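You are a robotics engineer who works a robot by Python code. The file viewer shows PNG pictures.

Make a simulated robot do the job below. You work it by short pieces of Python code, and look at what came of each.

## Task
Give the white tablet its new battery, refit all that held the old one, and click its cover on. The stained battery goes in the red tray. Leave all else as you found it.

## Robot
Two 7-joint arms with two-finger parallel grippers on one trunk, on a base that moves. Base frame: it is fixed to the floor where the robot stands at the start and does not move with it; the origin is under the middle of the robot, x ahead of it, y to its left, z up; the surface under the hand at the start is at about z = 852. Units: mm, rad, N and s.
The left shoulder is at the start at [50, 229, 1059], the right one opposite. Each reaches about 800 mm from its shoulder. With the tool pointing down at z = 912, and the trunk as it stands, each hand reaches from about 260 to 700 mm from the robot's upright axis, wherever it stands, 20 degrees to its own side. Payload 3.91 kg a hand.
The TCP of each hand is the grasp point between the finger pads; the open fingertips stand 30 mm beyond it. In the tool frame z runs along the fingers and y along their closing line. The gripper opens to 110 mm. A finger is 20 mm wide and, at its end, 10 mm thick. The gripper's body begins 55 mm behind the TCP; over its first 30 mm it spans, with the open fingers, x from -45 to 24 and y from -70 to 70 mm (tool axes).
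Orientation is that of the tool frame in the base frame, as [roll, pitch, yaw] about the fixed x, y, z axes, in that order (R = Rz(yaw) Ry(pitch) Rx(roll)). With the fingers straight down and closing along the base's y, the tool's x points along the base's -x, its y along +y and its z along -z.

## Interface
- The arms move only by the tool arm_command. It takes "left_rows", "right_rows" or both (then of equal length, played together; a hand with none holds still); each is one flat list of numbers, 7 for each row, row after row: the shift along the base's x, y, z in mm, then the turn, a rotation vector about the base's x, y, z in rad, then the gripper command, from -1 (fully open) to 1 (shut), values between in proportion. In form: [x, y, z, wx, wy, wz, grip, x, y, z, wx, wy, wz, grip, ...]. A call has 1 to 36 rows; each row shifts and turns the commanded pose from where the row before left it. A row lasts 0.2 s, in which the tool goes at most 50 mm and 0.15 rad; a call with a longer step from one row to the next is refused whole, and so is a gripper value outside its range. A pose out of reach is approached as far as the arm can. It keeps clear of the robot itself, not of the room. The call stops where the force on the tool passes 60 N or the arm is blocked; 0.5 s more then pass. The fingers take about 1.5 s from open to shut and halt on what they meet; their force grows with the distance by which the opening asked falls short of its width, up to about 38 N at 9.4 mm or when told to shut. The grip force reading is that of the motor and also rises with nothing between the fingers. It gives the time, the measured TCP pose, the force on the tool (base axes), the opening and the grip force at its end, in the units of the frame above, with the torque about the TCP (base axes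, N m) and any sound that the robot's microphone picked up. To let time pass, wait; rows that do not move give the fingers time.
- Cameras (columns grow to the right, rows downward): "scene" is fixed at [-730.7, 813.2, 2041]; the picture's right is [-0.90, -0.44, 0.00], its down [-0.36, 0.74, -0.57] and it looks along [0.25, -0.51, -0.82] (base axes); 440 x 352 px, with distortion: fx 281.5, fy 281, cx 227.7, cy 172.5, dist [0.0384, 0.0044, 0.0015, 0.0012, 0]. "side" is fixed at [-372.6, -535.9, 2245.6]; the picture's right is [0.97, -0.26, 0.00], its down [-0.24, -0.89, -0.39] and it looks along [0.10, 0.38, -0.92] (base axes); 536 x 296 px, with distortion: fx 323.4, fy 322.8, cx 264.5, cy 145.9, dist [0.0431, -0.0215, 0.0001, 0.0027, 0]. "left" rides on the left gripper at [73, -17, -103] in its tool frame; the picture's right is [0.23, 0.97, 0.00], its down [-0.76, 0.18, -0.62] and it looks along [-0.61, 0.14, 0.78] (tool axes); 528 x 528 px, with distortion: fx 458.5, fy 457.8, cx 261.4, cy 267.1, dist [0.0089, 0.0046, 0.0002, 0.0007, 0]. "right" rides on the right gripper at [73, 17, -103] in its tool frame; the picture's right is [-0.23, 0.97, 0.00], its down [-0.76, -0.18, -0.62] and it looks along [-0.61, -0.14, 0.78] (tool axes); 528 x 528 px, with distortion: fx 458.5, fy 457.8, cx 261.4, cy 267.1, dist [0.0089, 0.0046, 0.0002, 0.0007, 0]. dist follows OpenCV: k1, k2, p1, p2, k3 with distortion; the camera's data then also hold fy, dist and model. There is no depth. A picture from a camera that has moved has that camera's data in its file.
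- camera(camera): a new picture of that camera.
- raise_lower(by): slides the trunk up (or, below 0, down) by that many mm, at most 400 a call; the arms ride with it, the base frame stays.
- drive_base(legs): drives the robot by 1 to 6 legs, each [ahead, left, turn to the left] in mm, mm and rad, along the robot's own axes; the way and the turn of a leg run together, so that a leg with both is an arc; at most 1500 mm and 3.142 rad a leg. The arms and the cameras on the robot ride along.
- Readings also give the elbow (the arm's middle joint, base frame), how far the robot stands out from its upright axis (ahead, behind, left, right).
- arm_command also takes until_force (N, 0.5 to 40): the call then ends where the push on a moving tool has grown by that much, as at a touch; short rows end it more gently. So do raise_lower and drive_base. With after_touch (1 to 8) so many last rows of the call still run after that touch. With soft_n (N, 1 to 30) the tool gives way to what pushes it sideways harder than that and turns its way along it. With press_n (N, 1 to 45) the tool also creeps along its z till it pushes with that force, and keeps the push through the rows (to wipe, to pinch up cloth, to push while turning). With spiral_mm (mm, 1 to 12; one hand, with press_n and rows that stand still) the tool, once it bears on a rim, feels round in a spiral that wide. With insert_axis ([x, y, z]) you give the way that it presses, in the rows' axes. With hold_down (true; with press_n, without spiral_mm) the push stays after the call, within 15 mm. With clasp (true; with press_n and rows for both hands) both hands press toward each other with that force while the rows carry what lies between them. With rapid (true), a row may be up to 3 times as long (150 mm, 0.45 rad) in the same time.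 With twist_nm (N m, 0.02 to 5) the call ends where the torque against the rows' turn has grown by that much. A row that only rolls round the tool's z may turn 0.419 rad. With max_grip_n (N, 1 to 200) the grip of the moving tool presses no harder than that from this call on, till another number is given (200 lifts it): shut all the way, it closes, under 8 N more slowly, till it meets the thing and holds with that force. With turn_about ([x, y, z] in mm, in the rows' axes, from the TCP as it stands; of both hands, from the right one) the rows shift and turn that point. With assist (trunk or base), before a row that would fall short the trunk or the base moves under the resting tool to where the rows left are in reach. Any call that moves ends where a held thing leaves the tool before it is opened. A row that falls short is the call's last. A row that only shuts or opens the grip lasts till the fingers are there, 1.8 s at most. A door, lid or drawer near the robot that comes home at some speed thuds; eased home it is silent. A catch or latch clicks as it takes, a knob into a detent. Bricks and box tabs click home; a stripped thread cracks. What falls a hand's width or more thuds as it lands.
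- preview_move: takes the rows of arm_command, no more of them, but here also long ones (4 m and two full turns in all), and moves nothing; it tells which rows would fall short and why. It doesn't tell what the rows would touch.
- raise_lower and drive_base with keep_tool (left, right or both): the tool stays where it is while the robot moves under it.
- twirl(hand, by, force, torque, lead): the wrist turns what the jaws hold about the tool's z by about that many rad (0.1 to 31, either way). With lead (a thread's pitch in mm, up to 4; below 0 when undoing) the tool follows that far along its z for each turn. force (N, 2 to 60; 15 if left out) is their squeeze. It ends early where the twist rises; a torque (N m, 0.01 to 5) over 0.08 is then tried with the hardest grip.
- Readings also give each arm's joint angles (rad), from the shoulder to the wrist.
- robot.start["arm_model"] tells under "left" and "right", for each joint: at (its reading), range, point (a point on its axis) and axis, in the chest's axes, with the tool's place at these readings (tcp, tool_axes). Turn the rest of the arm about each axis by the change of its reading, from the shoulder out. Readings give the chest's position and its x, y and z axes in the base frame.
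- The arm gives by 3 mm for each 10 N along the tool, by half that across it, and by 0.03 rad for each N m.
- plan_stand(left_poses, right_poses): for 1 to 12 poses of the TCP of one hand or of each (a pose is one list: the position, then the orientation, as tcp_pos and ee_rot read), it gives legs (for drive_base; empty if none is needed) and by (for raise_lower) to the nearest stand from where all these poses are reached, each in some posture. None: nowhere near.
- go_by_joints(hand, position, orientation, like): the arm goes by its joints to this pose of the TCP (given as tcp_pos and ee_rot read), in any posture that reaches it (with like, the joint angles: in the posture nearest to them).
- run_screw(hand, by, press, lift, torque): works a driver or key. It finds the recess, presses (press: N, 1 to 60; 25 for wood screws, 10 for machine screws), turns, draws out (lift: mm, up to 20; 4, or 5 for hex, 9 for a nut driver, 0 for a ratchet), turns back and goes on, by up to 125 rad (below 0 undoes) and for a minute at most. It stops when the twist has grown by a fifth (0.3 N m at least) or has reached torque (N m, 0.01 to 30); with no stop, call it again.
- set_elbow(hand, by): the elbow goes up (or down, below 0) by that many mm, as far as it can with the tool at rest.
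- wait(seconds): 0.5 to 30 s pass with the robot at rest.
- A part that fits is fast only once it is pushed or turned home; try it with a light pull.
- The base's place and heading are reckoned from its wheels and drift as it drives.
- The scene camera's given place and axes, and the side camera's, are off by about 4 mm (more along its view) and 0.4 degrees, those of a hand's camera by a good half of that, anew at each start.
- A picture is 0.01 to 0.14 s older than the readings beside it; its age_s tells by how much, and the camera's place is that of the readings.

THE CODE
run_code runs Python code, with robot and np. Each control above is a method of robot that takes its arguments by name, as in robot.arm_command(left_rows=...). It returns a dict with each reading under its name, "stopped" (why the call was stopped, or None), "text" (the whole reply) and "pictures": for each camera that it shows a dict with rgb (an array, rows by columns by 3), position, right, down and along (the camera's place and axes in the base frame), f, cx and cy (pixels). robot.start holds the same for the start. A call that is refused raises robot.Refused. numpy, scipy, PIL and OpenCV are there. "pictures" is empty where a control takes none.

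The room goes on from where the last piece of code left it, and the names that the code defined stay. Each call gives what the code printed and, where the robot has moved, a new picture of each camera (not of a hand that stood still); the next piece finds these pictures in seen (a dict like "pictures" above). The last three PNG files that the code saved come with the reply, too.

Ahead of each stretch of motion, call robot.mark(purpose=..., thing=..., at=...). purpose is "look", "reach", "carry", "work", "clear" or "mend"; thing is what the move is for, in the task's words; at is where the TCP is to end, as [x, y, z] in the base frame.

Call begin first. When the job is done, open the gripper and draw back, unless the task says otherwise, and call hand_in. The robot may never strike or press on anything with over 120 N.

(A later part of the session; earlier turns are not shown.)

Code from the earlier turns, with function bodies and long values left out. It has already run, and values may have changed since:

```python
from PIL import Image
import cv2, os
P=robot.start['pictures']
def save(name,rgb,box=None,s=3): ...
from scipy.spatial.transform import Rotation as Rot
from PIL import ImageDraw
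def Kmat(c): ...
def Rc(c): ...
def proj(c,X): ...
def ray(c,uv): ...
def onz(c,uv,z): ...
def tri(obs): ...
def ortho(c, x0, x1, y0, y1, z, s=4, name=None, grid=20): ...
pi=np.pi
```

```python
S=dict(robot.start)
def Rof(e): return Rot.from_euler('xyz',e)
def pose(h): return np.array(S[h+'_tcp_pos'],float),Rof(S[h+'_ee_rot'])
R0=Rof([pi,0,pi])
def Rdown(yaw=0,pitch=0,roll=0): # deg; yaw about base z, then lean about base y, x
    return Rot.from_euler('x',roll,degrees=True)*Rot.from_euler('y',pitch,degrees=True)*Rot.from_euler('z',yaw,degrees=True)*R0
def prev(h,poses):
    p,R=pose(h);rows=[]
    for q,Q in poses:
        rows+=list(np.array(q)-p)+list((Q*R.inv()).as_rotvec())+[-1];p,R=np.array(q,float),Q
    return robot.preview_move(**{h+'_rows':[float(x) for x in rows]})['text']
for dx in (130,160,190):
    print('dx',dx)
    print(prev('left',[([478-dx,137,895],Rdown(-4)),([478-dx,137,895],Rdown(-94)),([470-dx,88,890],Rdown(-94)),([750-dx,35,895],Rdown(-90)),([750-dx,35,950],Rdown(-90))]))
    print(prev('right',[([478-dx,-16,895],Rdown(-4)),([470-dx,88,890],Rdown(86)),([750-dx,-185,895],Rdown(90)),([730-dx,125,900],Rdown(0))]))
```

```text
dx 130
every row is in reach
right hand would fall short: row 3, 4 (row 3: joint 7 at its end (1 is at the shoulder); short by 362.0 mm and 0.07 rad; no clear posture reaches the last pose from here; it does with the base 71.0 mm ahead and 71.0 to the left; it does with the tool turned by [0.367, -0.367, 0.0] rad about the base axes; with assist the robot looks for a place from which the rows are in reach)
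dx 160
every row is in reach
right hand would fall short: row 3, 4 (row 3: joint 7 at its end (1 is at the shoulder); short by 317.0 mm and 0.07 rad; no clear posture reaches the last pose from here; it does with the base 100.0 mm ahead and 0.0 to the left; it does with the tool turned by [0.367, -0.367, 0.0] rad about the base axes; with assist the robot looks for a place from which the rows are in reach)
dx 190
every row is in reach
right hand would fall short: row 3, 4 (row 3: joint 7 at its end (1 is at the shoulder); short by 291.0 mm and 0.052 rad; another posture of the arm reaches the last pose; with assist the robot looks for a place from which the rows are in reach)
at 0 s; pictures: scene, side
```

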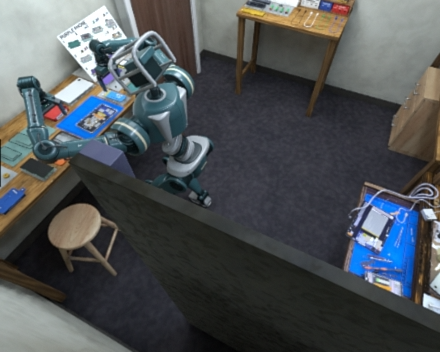

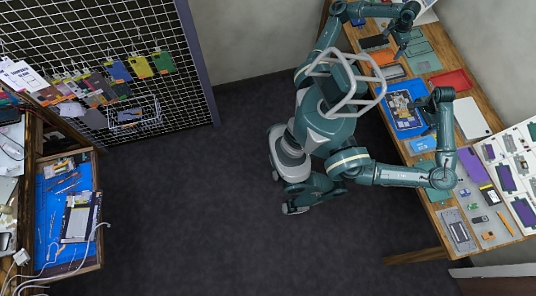

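```python
from scipy.optimize import least_squares
AM=robot.start['arm_model']
def fk(h,q,allp=False):
    m=AM[h];R=np.eye(3);t=np.zeros(3);pts=[]
    for i in range(7):
        a=np.array(m['axis'][i]);a=a/np.linalg.norm(a);p=np.array(m['point'][i])
        pts.append(R@p+t)
        Ri=Rot.from_rotvec(a*(q[i]-m['at'][i])).as_matrix()
        t=t+R@(p-Ri@p);R=R@Ri
    T=R@np.array(m['tcp'])+t;Q=R@np.array(m['tool_axes']).T
    return (T,Q,pts) if allp else (T,Q)
def ik(h,p,R,chest,ez=1120,q0=None):
    m=AM[h];lo,hi=np.array(m['range']).T
    q0=np.clip(np.array(m['at']) if q0 is None else q0,lo+1e-3,hi-1e-3)
    lo=lo.copy();hi=hi.copy();lo[6]=-9;hi[6]=9
    def f(q):
        T,Q,pts=fk(h,q,True)
        return np.r_[T+chest-p,300*(Rot.from_matrix(Q)*R.inv()).as_rotvec(),0.02*(pts[3][2]+chest[2]-ez)]
    r=least_squares(f,q0,bounds=(lo,hi))
    return np.round(r.x,2),round(np.linalg.norm(r.fun[:6]),1),np.round(fk(h,r.x,True)[2][3]+chest)
np.set_printoptions(suppress=True,precision=2,linewidth=160)
for dx in (0,140):
    ch=np.array([dx,0,1059.])
    print('dx',dx)
    for h,p,yaw in [('right',[440,30,1000],0),('right',[486,-16,895],0),('right',[490,-152,895],0),('right',[470,88,890],-94),('right',[750,-185,895],0),('left',[478,137,895],0),('left',[470,88,890],-94),('left',[470,88,890],86),('left',[750,35,895],-90),('left',[750,35,895],90),('left',[750,125,895],0),('left',[490,-152,895],0)]:
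        print(h,p,yaw,ik(h,np.array(p,float),Rdown(yaw),ch))
# poster corners
for a,b in [((474,146),(96,83))]:
    print(tri([(P['side'],a),(P['scene'],b)]))
```

```text
dx 0
right [440, 30, 1000] 0 (array([ 1.76,  0.13, -1.39,  1.43, -1.41,  1.8 , -1.8 ]), np.float64(0.0), array([ 354., -249., 1120.]))
right [486, -16, 895] 0 (array([ 1.79,  0.23, -1.79,  1.44, -1.34,  1.44, -1.98]), np.float64(0.0), array([ 350., -282., 1120.]))
right [490, -152, 895] 0 (array([ 1.82,  0.6 , -1.84,  1.63, -1.37,  1.44, -2.16]), np.float64(0.0), array([ 309., -389., 1120.]))
right [470, 88, 890] -94 (array([ 1.79, -0.08, -1.81,  1.2 , -1.27,  1.42, -0.27]), np.float64(0.0), array([ 351., -185., 1120.]))
right [750, -185, 895] 0 (array([ 1.6 ,  0.  , -1.48,  0.13, -1.67,  1.48, -3.01]), np.float64(76.5), array([ 360., -210., 1070.]))
left [478, 137, 895] 0 (array([ 1.82,  0.59, -1.82,  1.67,  1.77, -1.44,  1.05]), np.float64(0.0), array([ 312.,  385., 1120.]))
left [470, 88, 890] -94 (array([ 1.8 ,  0.47, -1.81,  1.65,  1.77, -1.42, -0.5 ]), np.float64(0.0), array([ 329.,  351., 1120.]))
left [470, 88, 890] 86 (array([ 1.8 ,  0.47, -1.81,  1.65,  1.77, -1.42,  2.65]), np.float64(0.0), array([ 329.,  351., 1120.]))
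left [750, 35, 895] -90 (array([ 1.62, -0.21, -1.77,  0.13,  1.77, -1.42, -1.23]), np.float64(97.6), array([ 349.,  146., 1069.]))
left [750, 35, 895] 90 (array([ 1.6 , -0.21, -1.42,  0.13,  1.42, -1.44,  1.91]), np.float64(97.6), array([ 349.,  146., 1069.]))
left [750, 125, 895] 0 (array([ 1.6 , -0.08, -1.44,  0.13,  1.44, -1.47,  0.21]), np.float64(81.8), array([ 357.,  183., 1070.]))
left [490, -152, 895] 0 (array([ 1.82, -0.38, -1.98,  0.75,  2.1 , -1.42,  1.04]), np.float64(0.0), array([ 324.,   97., 1120.]))
dx 140
right [440, 30, 1000] 0 (array([ 1.75,  0.15, -1.3 ,  1.92, -1.29,  1.79, -1.32]), np.float64(0.0), array([ 493., -258., 1120.]))
right [486, -16, 895] 0 (array([ 1.78,  0.34, -1.7 ,  1.99, -1.41,  1.44, -1.52]), np.float64(0.0), array([ 482., -315., 1120.]))
right [490, -152, 895] 0 (array([ 1.86,  0.81, -1.8 ,  2.21, -1.42,  1.44, -1.78]), np.float64(0.0), array([ 410., -440., 1120.]))
right [470, 88, 890] -94 (array([ 1.78, -0.  , -1.69,  1.74, -1.39,  1.42,  0.22]), np.float64(0.0), array([ 494., -209., 1120.]))
right [750, -185, 895] 0 (array([ 1.8 ,  0.34, -2.  ,  0.94, -1.18,  1.43, -2.62]), np.float64(0.0), array([ 482., -316., 1120.]))
left [478, 137, 895] 0 (array([ 1.85,  0.77, -1.77,  2.23,  1.72, -1.44,  1.44]), np.float64(0.0), array([ 419.,  430., 1120.]))
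left [470, 88, 890] -94 (array([ 1.81,  0.59, -1.74,  2.19,  1.72, -1.43, -0.07]), np.float64(0.0), array([ 451.,  386., 1120.]))
left [470, 88, 890] 86 (array([ 1.81,  0.59, -1.74,  2.19,  1.72, -1.43,  3.08]), np.float64(0.0), array([ 451.,  385., 1120.]))
left [750, 35, 895] -90 (array([ 1.81, -0.09, -2.22,  0.62,  2.26, -1.41, -1.  ]), np.float64(0.0), array([ 491.,  184., 1120.]))
left [750, 35, 895] 90 (array([ 1.81, -0.09, -2.22,  0.62,  2.26, -1.41,  2.15]), np.float64(0.0), array([ 491.,  184., 1120.]))
left [750, 125, 895] 0 (array([ 1.8 ,  0.2 , -2.01,  0.87,  2.  , -1.43,  0.58]), np.float64(0.0), array([ 491.,  274., 1120.]))
left [490, -152, 895] 0 (array([ 1.78, -0.2 , -1.69,  1.44,  1.8 , -1.44,  1.61]), np.float64(0.0), array([ 483.,  147., 1120.]))
(array([ 732.09, -209.16,  826.97]), [array([ 0.7, -0.5]), array([0.6, 0.3])])
at 0 s; pictures: none, as the robot has not moved
```

```python
print('stool',onz(P['scene'],(100,220),450))
LOG=[]
def upd(r,show=True):
    for k,v in r.items():
        if k not in('pictures',): S[k]=v
    if show: print(r['text'])
    return r
robot.mark(purpose='reach',thing='white tablet',at=[550,-95,1045])
r=upd(robot.drive_base(legs=[[145,0,0]]))
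```

```text
stool [296.92 482.64 450.  ]
clock: 1.6
left_tcp_pos: [581.1, 275.6, 1072.3]
left_ee_rot: [-3.14, 0.0, -3.141]
left_wrist_force: [0.2, -1.1, 0.0]
left_wrist_torque: [0.02, 0.02, -0.02]
left_grip_width: 110.0
left_grasp_force: 0.1
left_joint angles: [1.909, 0.92, -1.368, 1.677, 1.848, -2.011, 0.841]
left_elbow: [386.5, 462.6, 1130.0]
right_tcp_pos: [553.5, -94.1, 1045.2]
right_ee_rot: [3.141, 0.001, 3.14]
right_wrist_force: [0.2, 0.7, -0.2]
right_wrist_torque: [0.0, 0.04, -0.01]
right_grip_width: 110.1
right_grasp_force: 0.0
right_joint angles: [1.787, 0.504, -1.265, 1.763, -1.29, 1.927, -1.803]
right_elbow: [466.7, -365.1, 1125.4]
trunk travel left (down, up): [-279.0, 224.0]
robot x, y, heading: [146.3, -5.3, -0.001]
stands out: [483.0, 295.0, 531.0, 427.0]
chest position: [146.6, -0.3, 1059.7]
chest axes: [[1.0, 0.0001, -0.0004], [-0.0001, 1.0, 0.0], [0.0004, 0.0, 1.0]]
at 2 s; pictures: scene, right, left, side
```

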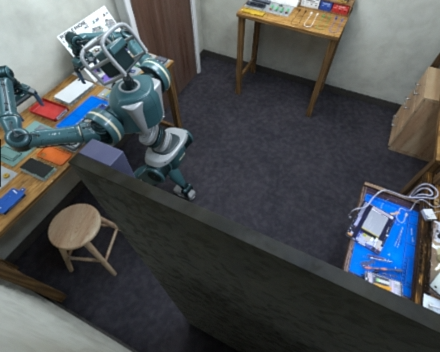

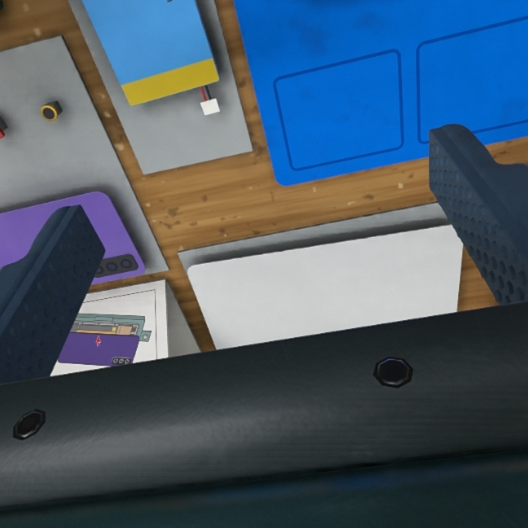

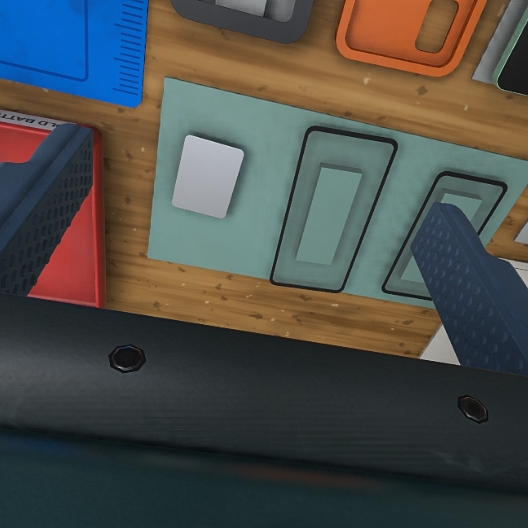

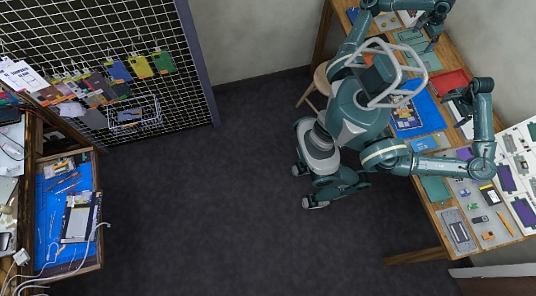

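```python
P1=dict(seen)
for h in ('left','right'): print(P1[h]['position'],P1[h]['right'],P1[h]['along'])
ortho(P1['right'],500,800,-280,80,860,3.5,'a.png')
save('b.png',P1['right']['rgb'],(0,0,528,400),2.5)
ortho(P1['left'],560,880,40,340,860,3.5,'c.png');
```

```text
[ 508.1  258.2 1174. ] [-0.23  0.97  0.  ] [ 0.61  0.14 -0.78]
[ 479.1  -78.9 1148.8] [0.23 0.97 0.  ] [ 0.61 -0.14 -0.78]
at 2 s; pictures: a.png, b.png, c.png
```

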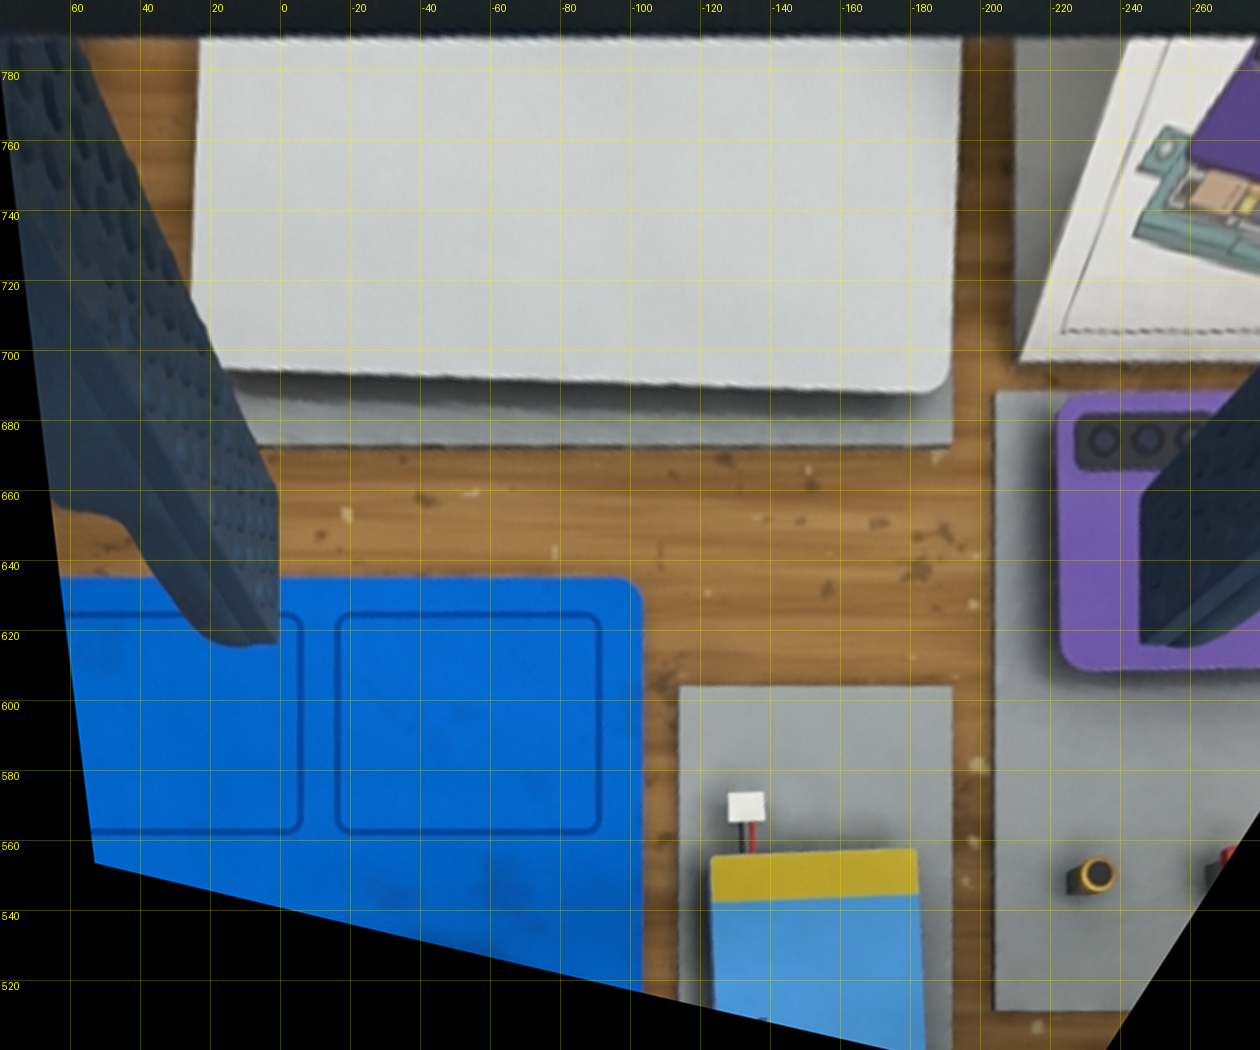

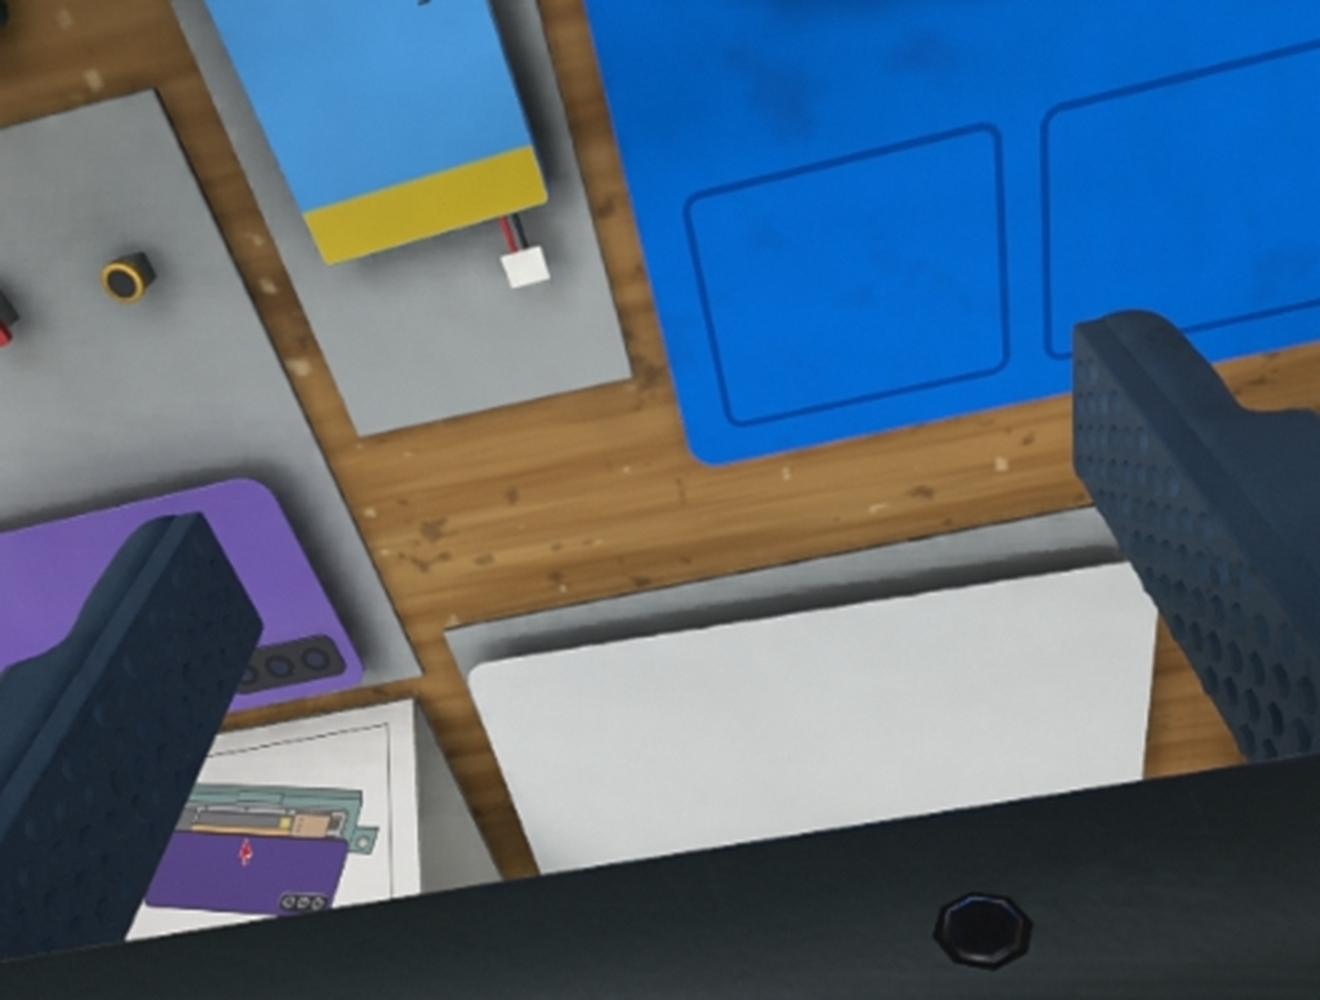

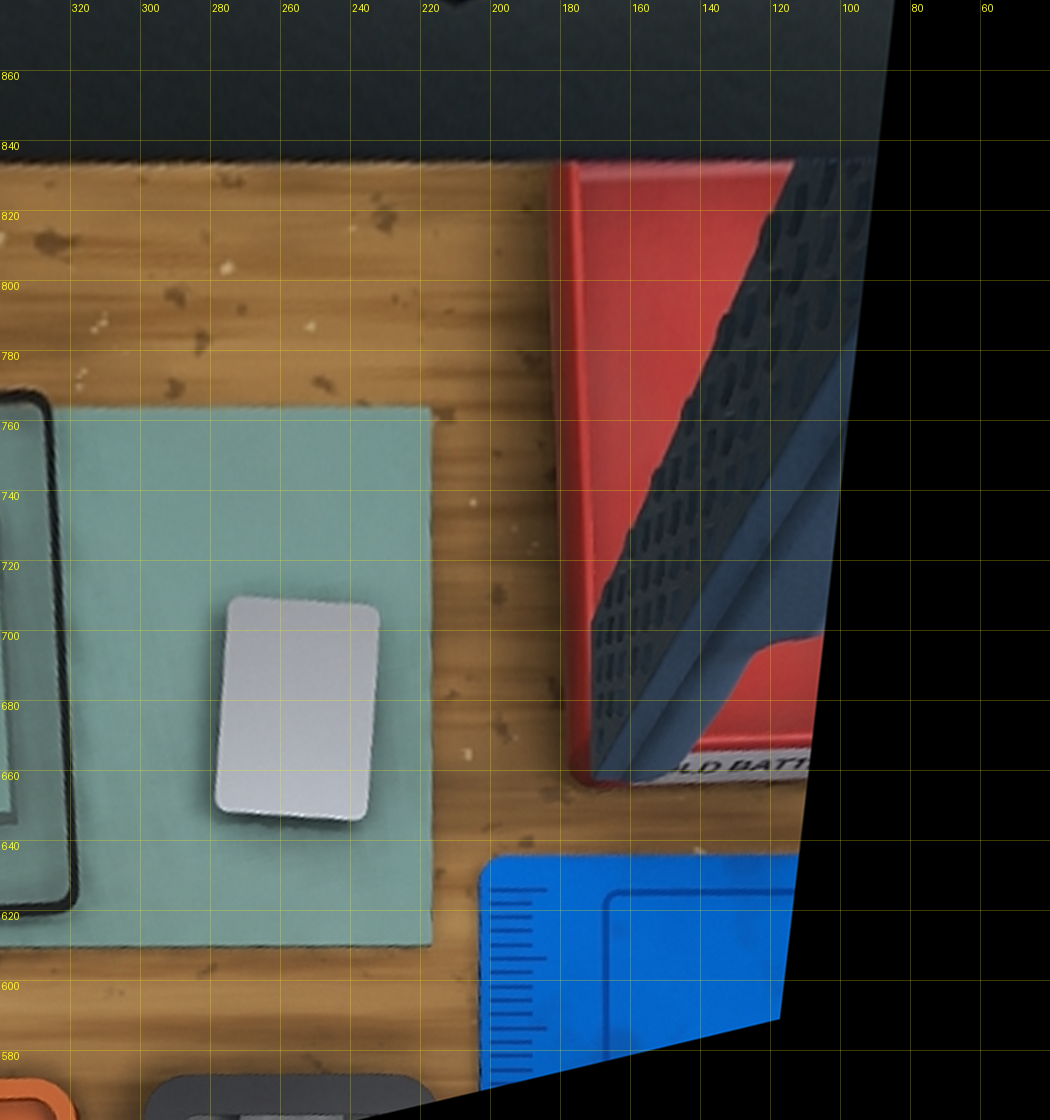

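```python
from scipy.spatial.transform import Slerp
CH=np.array([146.6,-0.3,1059.3])
def fkw(h):
    T,Q=fk(h,np.array(S[h+'_joint angles']))
    A=np.array(S['chest axes']).T
    return A@T+np.array(S['chest position']),Rot.from_matrix(A@Q)
CMD={h:[fkw(h)[0],Rof(S[h+'_ee_rot']),110.] for h in('left','right')}
def gv(w): return float(np.clip(1-2*w/110.,-1,1))
def tilt(R): return np.degrees((R*R0.inv()).as_euler('zyx'))
def status(hs):
    print('t',S['clock'],'stopped:',S['stopped'],'chest',S['chest position'])
    for l in S['text'].split('\n'):
        if not l.startswith(('clock','left_','right_','trunk','robot x','stands','chest')): print('  >>',l)
    for h in hs:
        p,R=fkw(h)
        print(' ',h,'cmd',CMD[h][0],'fk',p,'read',S[h+'_tcp_pos'],'ypr',tilt(Rof(S[h+'_ee_rot'])),'\n     F',S[h+'_wrist_force'],'T',S[h+'_wrist_torque'],'w',S[h+'_grip_width'],'gf',S[h+'_grasp_force'],'q',S[h+'_joint angles'])
        for k in S:
            if k.startswith(h) and 'mean' in k and k in S['text']: print('    ',k,S[k])
def mkrows(h,wps,step=30,rstep=0.12):
    # wps: (pos, R or None, width or None[, rows])
    p,R,w=CMD[h];rows=[]
    for wp in wps:
        q=p if wp[0] is None else np.array(wp[0],float);Q=wp[1] if len(wp)>1 and wp[1] is not None else R
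        w2=wp[2] if len(wp)>2 and wp[2] is not None else w
        rv=(Q*R.inv()).as_rotvec()
        n=wp[3] if len(wp)>3 else max(1,int(np.ceil(np.linalg.norm(q-p)/step)),int(np.ceil(np.linalg.norm(rv)/rstep)))
        for i in range(n): rows+=list((q-p)/n)+list(rv/n)+[gv(w2)]
        p,R,w=q,Q,w2
    return [float(x) for x in rows],[p,R,w]
def go(h,wps,step=30,rstep=0.12,show=True,**kw):
    rows,end=mkrows(h,wps,step,rstep)
    off=CMD[h][0]-fkw(h)[0]
    r=upd(robot.arm_command(**{h+'_rows':rows},**kw),False)
    if r['stopped'] or 'press_n' in kw or 'soft_n' in kw: CMD[h]=[fkw(h)[0]+off,end[1],end[2]]
    else: CMD[h]=end
    LOG.append((h,CMD[h][0].copy(),fkw(h)[0],np.array(S[h+'_tcp_pos'])))
    if show: status([h])
    return r
PICS={}
def snap(h,name):
    c=dict(robot.camera(camera=h)['pictures'][h])
    c['h']=h;c['fk']=fkw(h);c['cmd']=[CMD[h][0].copy(),CMD[h][1]];c['read']=pose(h);c['w']=S[h+'_grip_width']
    PICS[name]=c;return c
YAW=-3.5
robot.mark(purpose='reach',thing='metal plate over the battery plug',at=[425,20,1000])
go('right',[([425,20,1000],Rdown(YAW))])
c=snap('right','r2')
save('a.png',c['rgb'],(0,0,528,400),2.5)
ortho(c,380,570,-90,170,863,5,'b.png');
```

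```text
t 3.3 stopped: None chest [147.0, -0.4, 1060.1]
  >> right joints allow a turn about the tool's z of: [5.061, -1.745]
  right cmd [ 425.   20. 1000.] fk [ 424.03   20.21 1000.08] read [423.9, 19.3, 999.8] ypr [-3.3  -0.22 -0.16] 
     F [-0.8, -0.7, -1.0] T [0.03, -0.01, -0.03] w 110.1 gf 0.1 q [1.955, 0.209, -1.452, 2.007, -1.148, 1.588, -1.26]
at 3 s; pictures: scene, right, side, a.png, b.png
```

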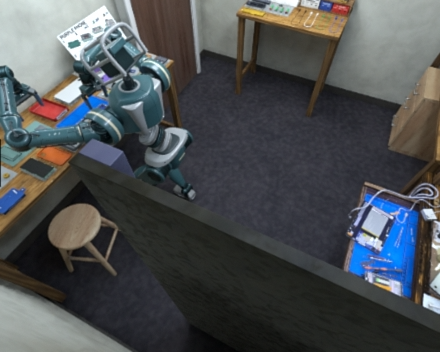

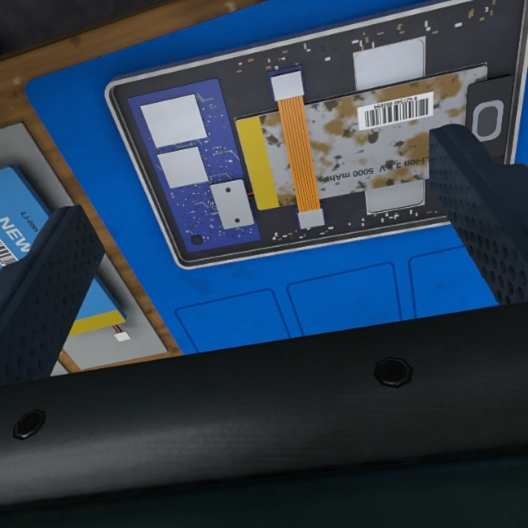

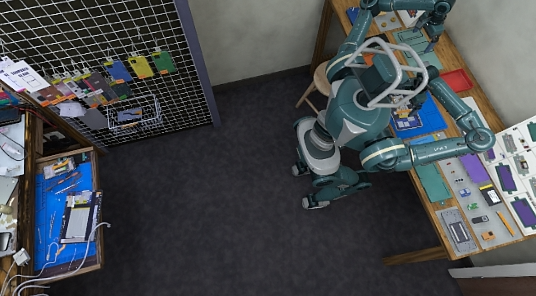

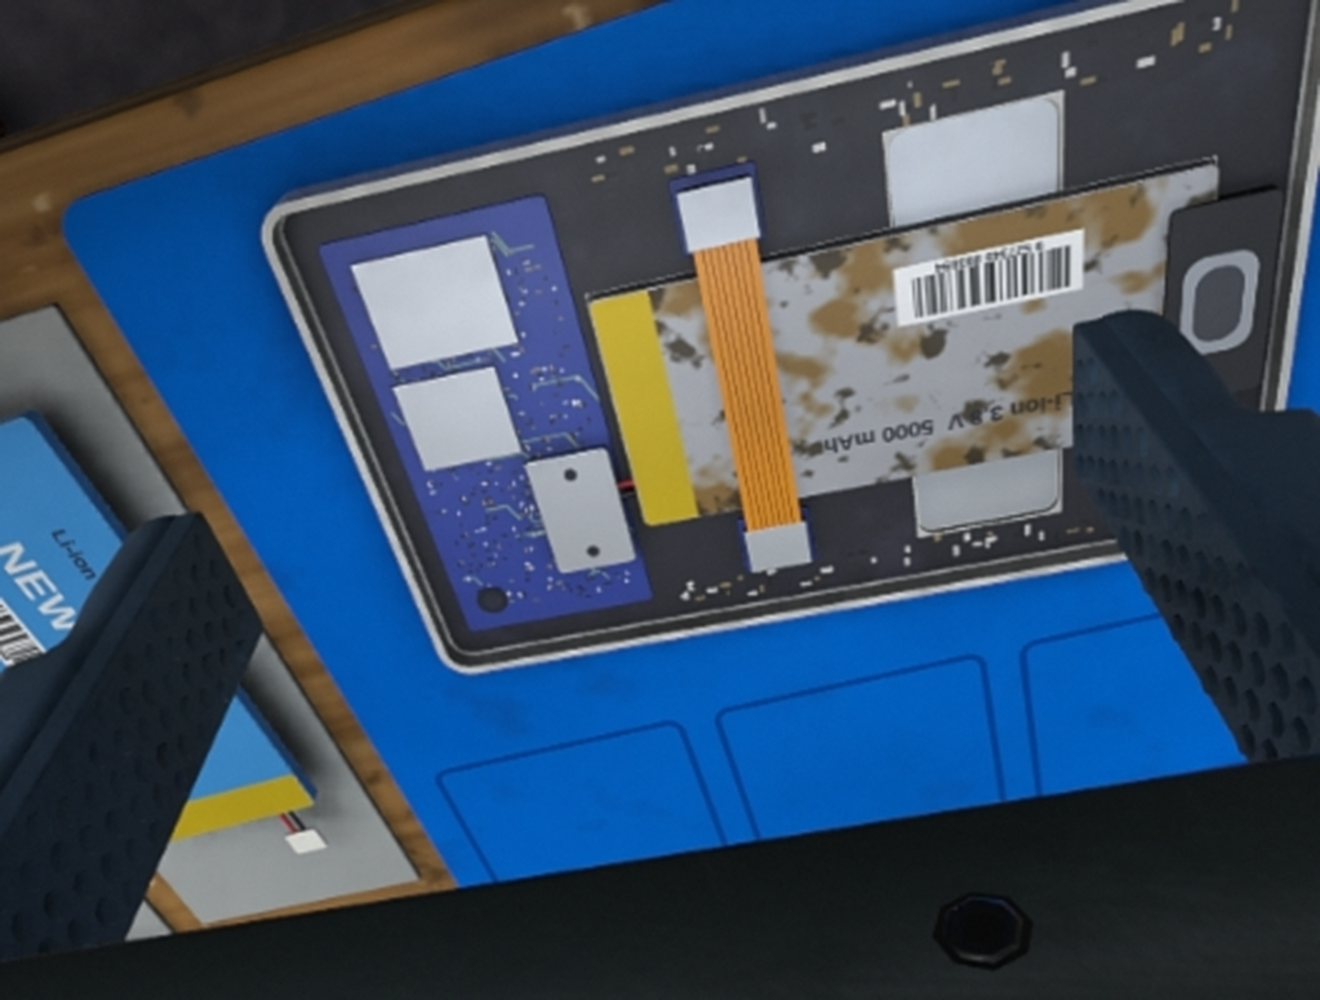

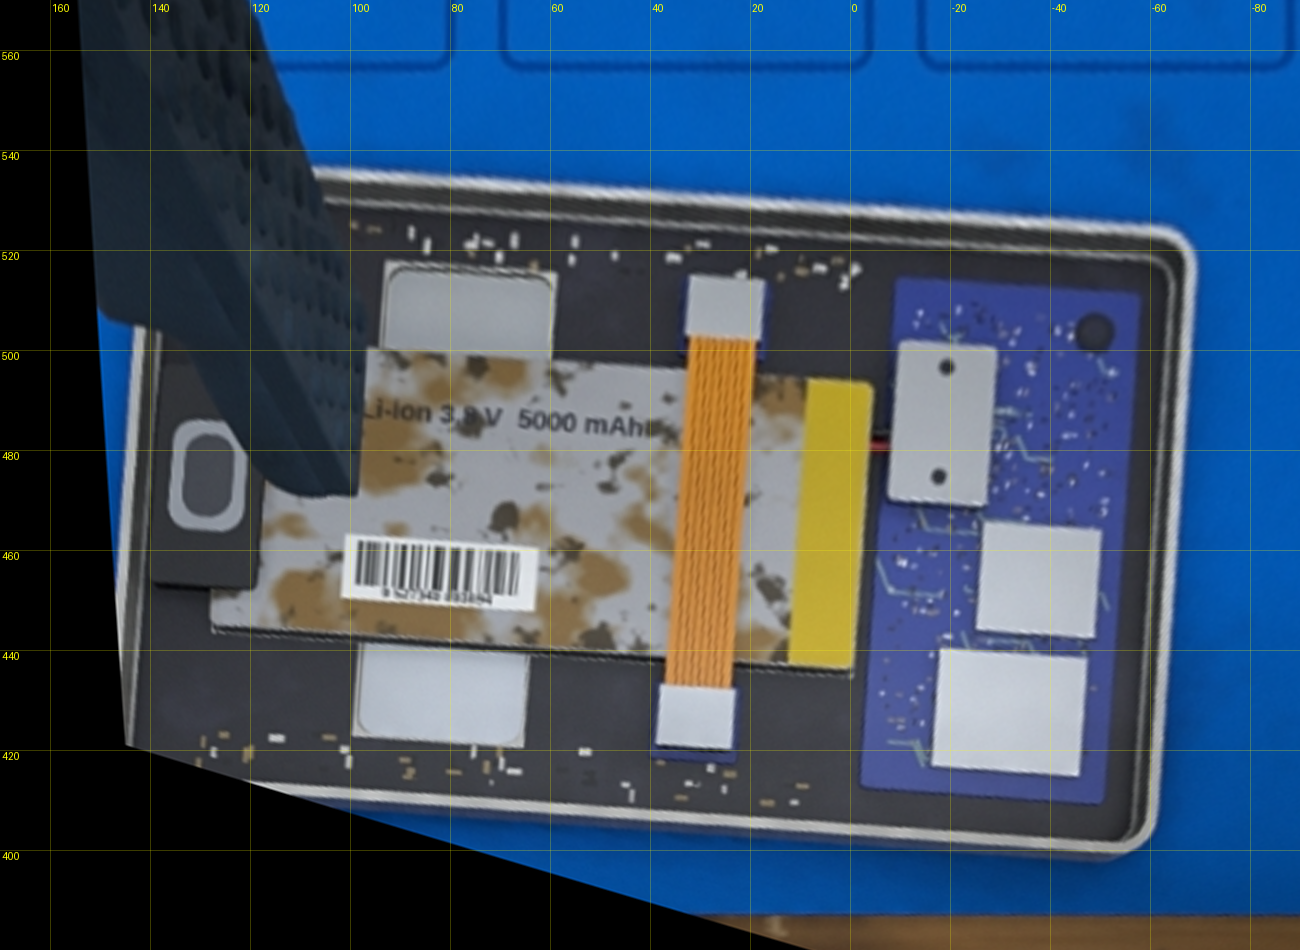

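```python
def nomcam(h):
    s=1 if h=='right' else -1
    c=dict(P[h]);c['position']=np.array([73,17*s,-103.])
    M=np.array([[-0.2272*s,0.9738,0],[-0.7613,-0.1776*s,-0.6236],[-0.6073,-0.1417*s,0.7817]])
    M=Rot.from_matrix(M).as_matrix();c['right'],c['down'],c['along']=M
    return c
def px(u,v,s=2.5,o=(0,0)): return ((u+.5)/s-.5+o[0],(v+.5)/s-.5+o[1])
for h,pts in (('right',[(1075,325),(1075,468),(202,513),(262,628)]),('left',[(232,322),(232,466),(1085,505),(1027,615)])):
    print(h,[onz(nomcam(h),px(*p),30) for p in pts])
for h in('left','right'):
    R=Rof(robot.start[h+'_ee_rot']).as_matrix();print(h,np.round(Rc(P[h])@R,4).tolist())
def multi(name,ims,cols=None):
    cols=cols or len(ims);H=max(i.shape[0] for i in ims);W=max(i.shape[1] for i in ims);rows=-(-len(ims)//cols)
    o=np.zeros((rows*(H+4),cols*(W+4),3),np.uint8)
    for k,i in enumerate(ims): r,c_=divmod(k,cols);o[r*(H+4):r*(H+4)+i.shape[0],c_*(W+4):c_*(W+4)+i.shape[1]]=i
    Image.fromarray(o).save(name)
def crop(c,box,s,g=1):
    a=np.array(Image.fromarray(np.asarray(c['rgb']).astype(np.uint8)).crop(box).resize(((box[2]-box[0])*s,(box[3]-box[1])*s),Image.BICUBIC))
    return (255*(a/255.)**g).astype(np.uint8)
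multi('a.png',[crop(P1['right'],(420,115,500,205),7,.7),crop(P1['right'],(35,190,115,280),7,.7),crop(P['left'],(25,115,105,205),7,.7),crop(P1['left'],(400,190,480,280),7,.7)],2)
multi('b.png',[crop(PICS['r2'],(190,50,340,250),7,.8)])
```

```text
right [array([ 9.48, 53.79, 30.  ]), array([-10.22,  53.73,  30.  ]), array([  9.39, -59.99,  30.  ]), array([-10.17, -60.53,  30.  ])]
left [array([  9.84, -54.05,  30.  ]), array([ -9.96, -54.01,  30.  ]), array([ 9.83, 56.55, 30.  ]), array([-8.68, 56.74, 30.  ])]
left [[0.2264, 0.974, -0.002], [-0.7615, 0.1759, -0.6238], [-0.6072, 0.1427, 0.7816]]
right [[-0.2252, 0.9744, 0.0014], [-0.7622, -0.1753, -0.623], [-0.6067, -0.1415, 0.7822]]
at 3 s; pictures: a.png, b.png
```

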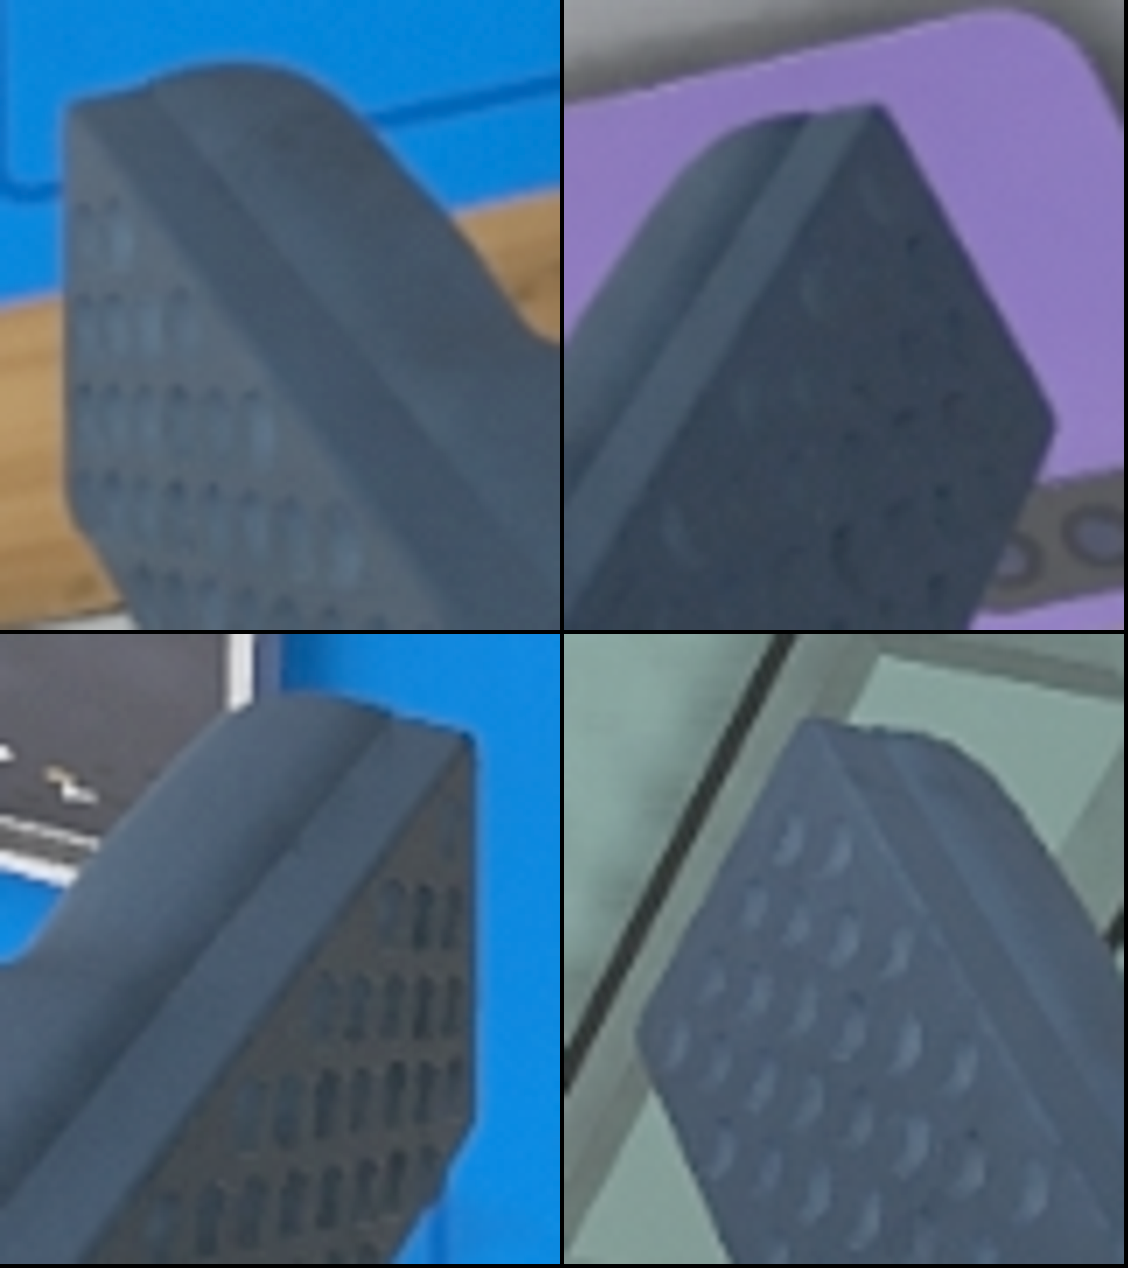

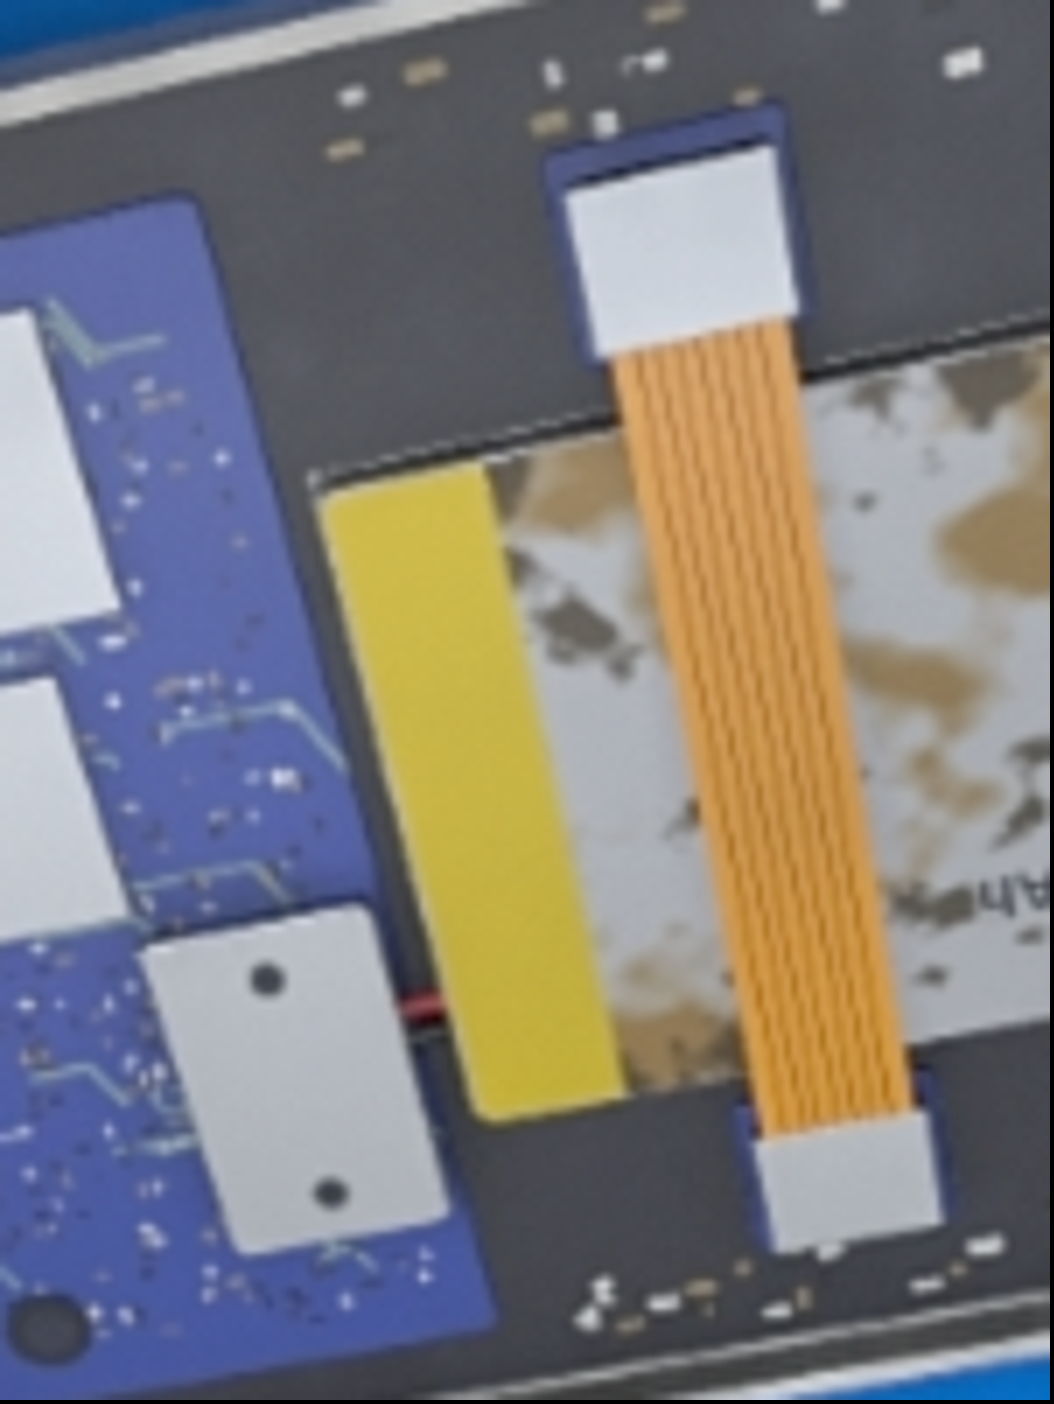

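```python
robot.mark(purpose='reach',thing='metal plate over the battery plug',at=[482,-16,925])
go('right',[([478,-14,925],Rdown(YAW),32)])
c=snap('right','r3')
save('a.png',c['rgb'],(0,0,528,400),2.5)
ortho(c,400,570,-90,90,863,6,'b.png');
```

```text
t 4.9 stopped: None chest [146.9, -0.3, 1059.8]
  >> right joints allow a turn about the tool's z of: [5.411, -1.571]
  right cmd [478. -14. 925.] fk [478.48 -13.8  925.19] read [479.6, -13.9, 924.3] ypr [-3.36  0.13 -0.2 ] 
     F [0.3, -0.2, -0.3] T [0.0, -0.03, 0.0] w 31.5 gf 0.1 q [1.81, 0.339, -1.614, 2.016, -1.349, 1.51, -1.419]
at 5 s; pictures: scene, right, side, a.png, b.png
```

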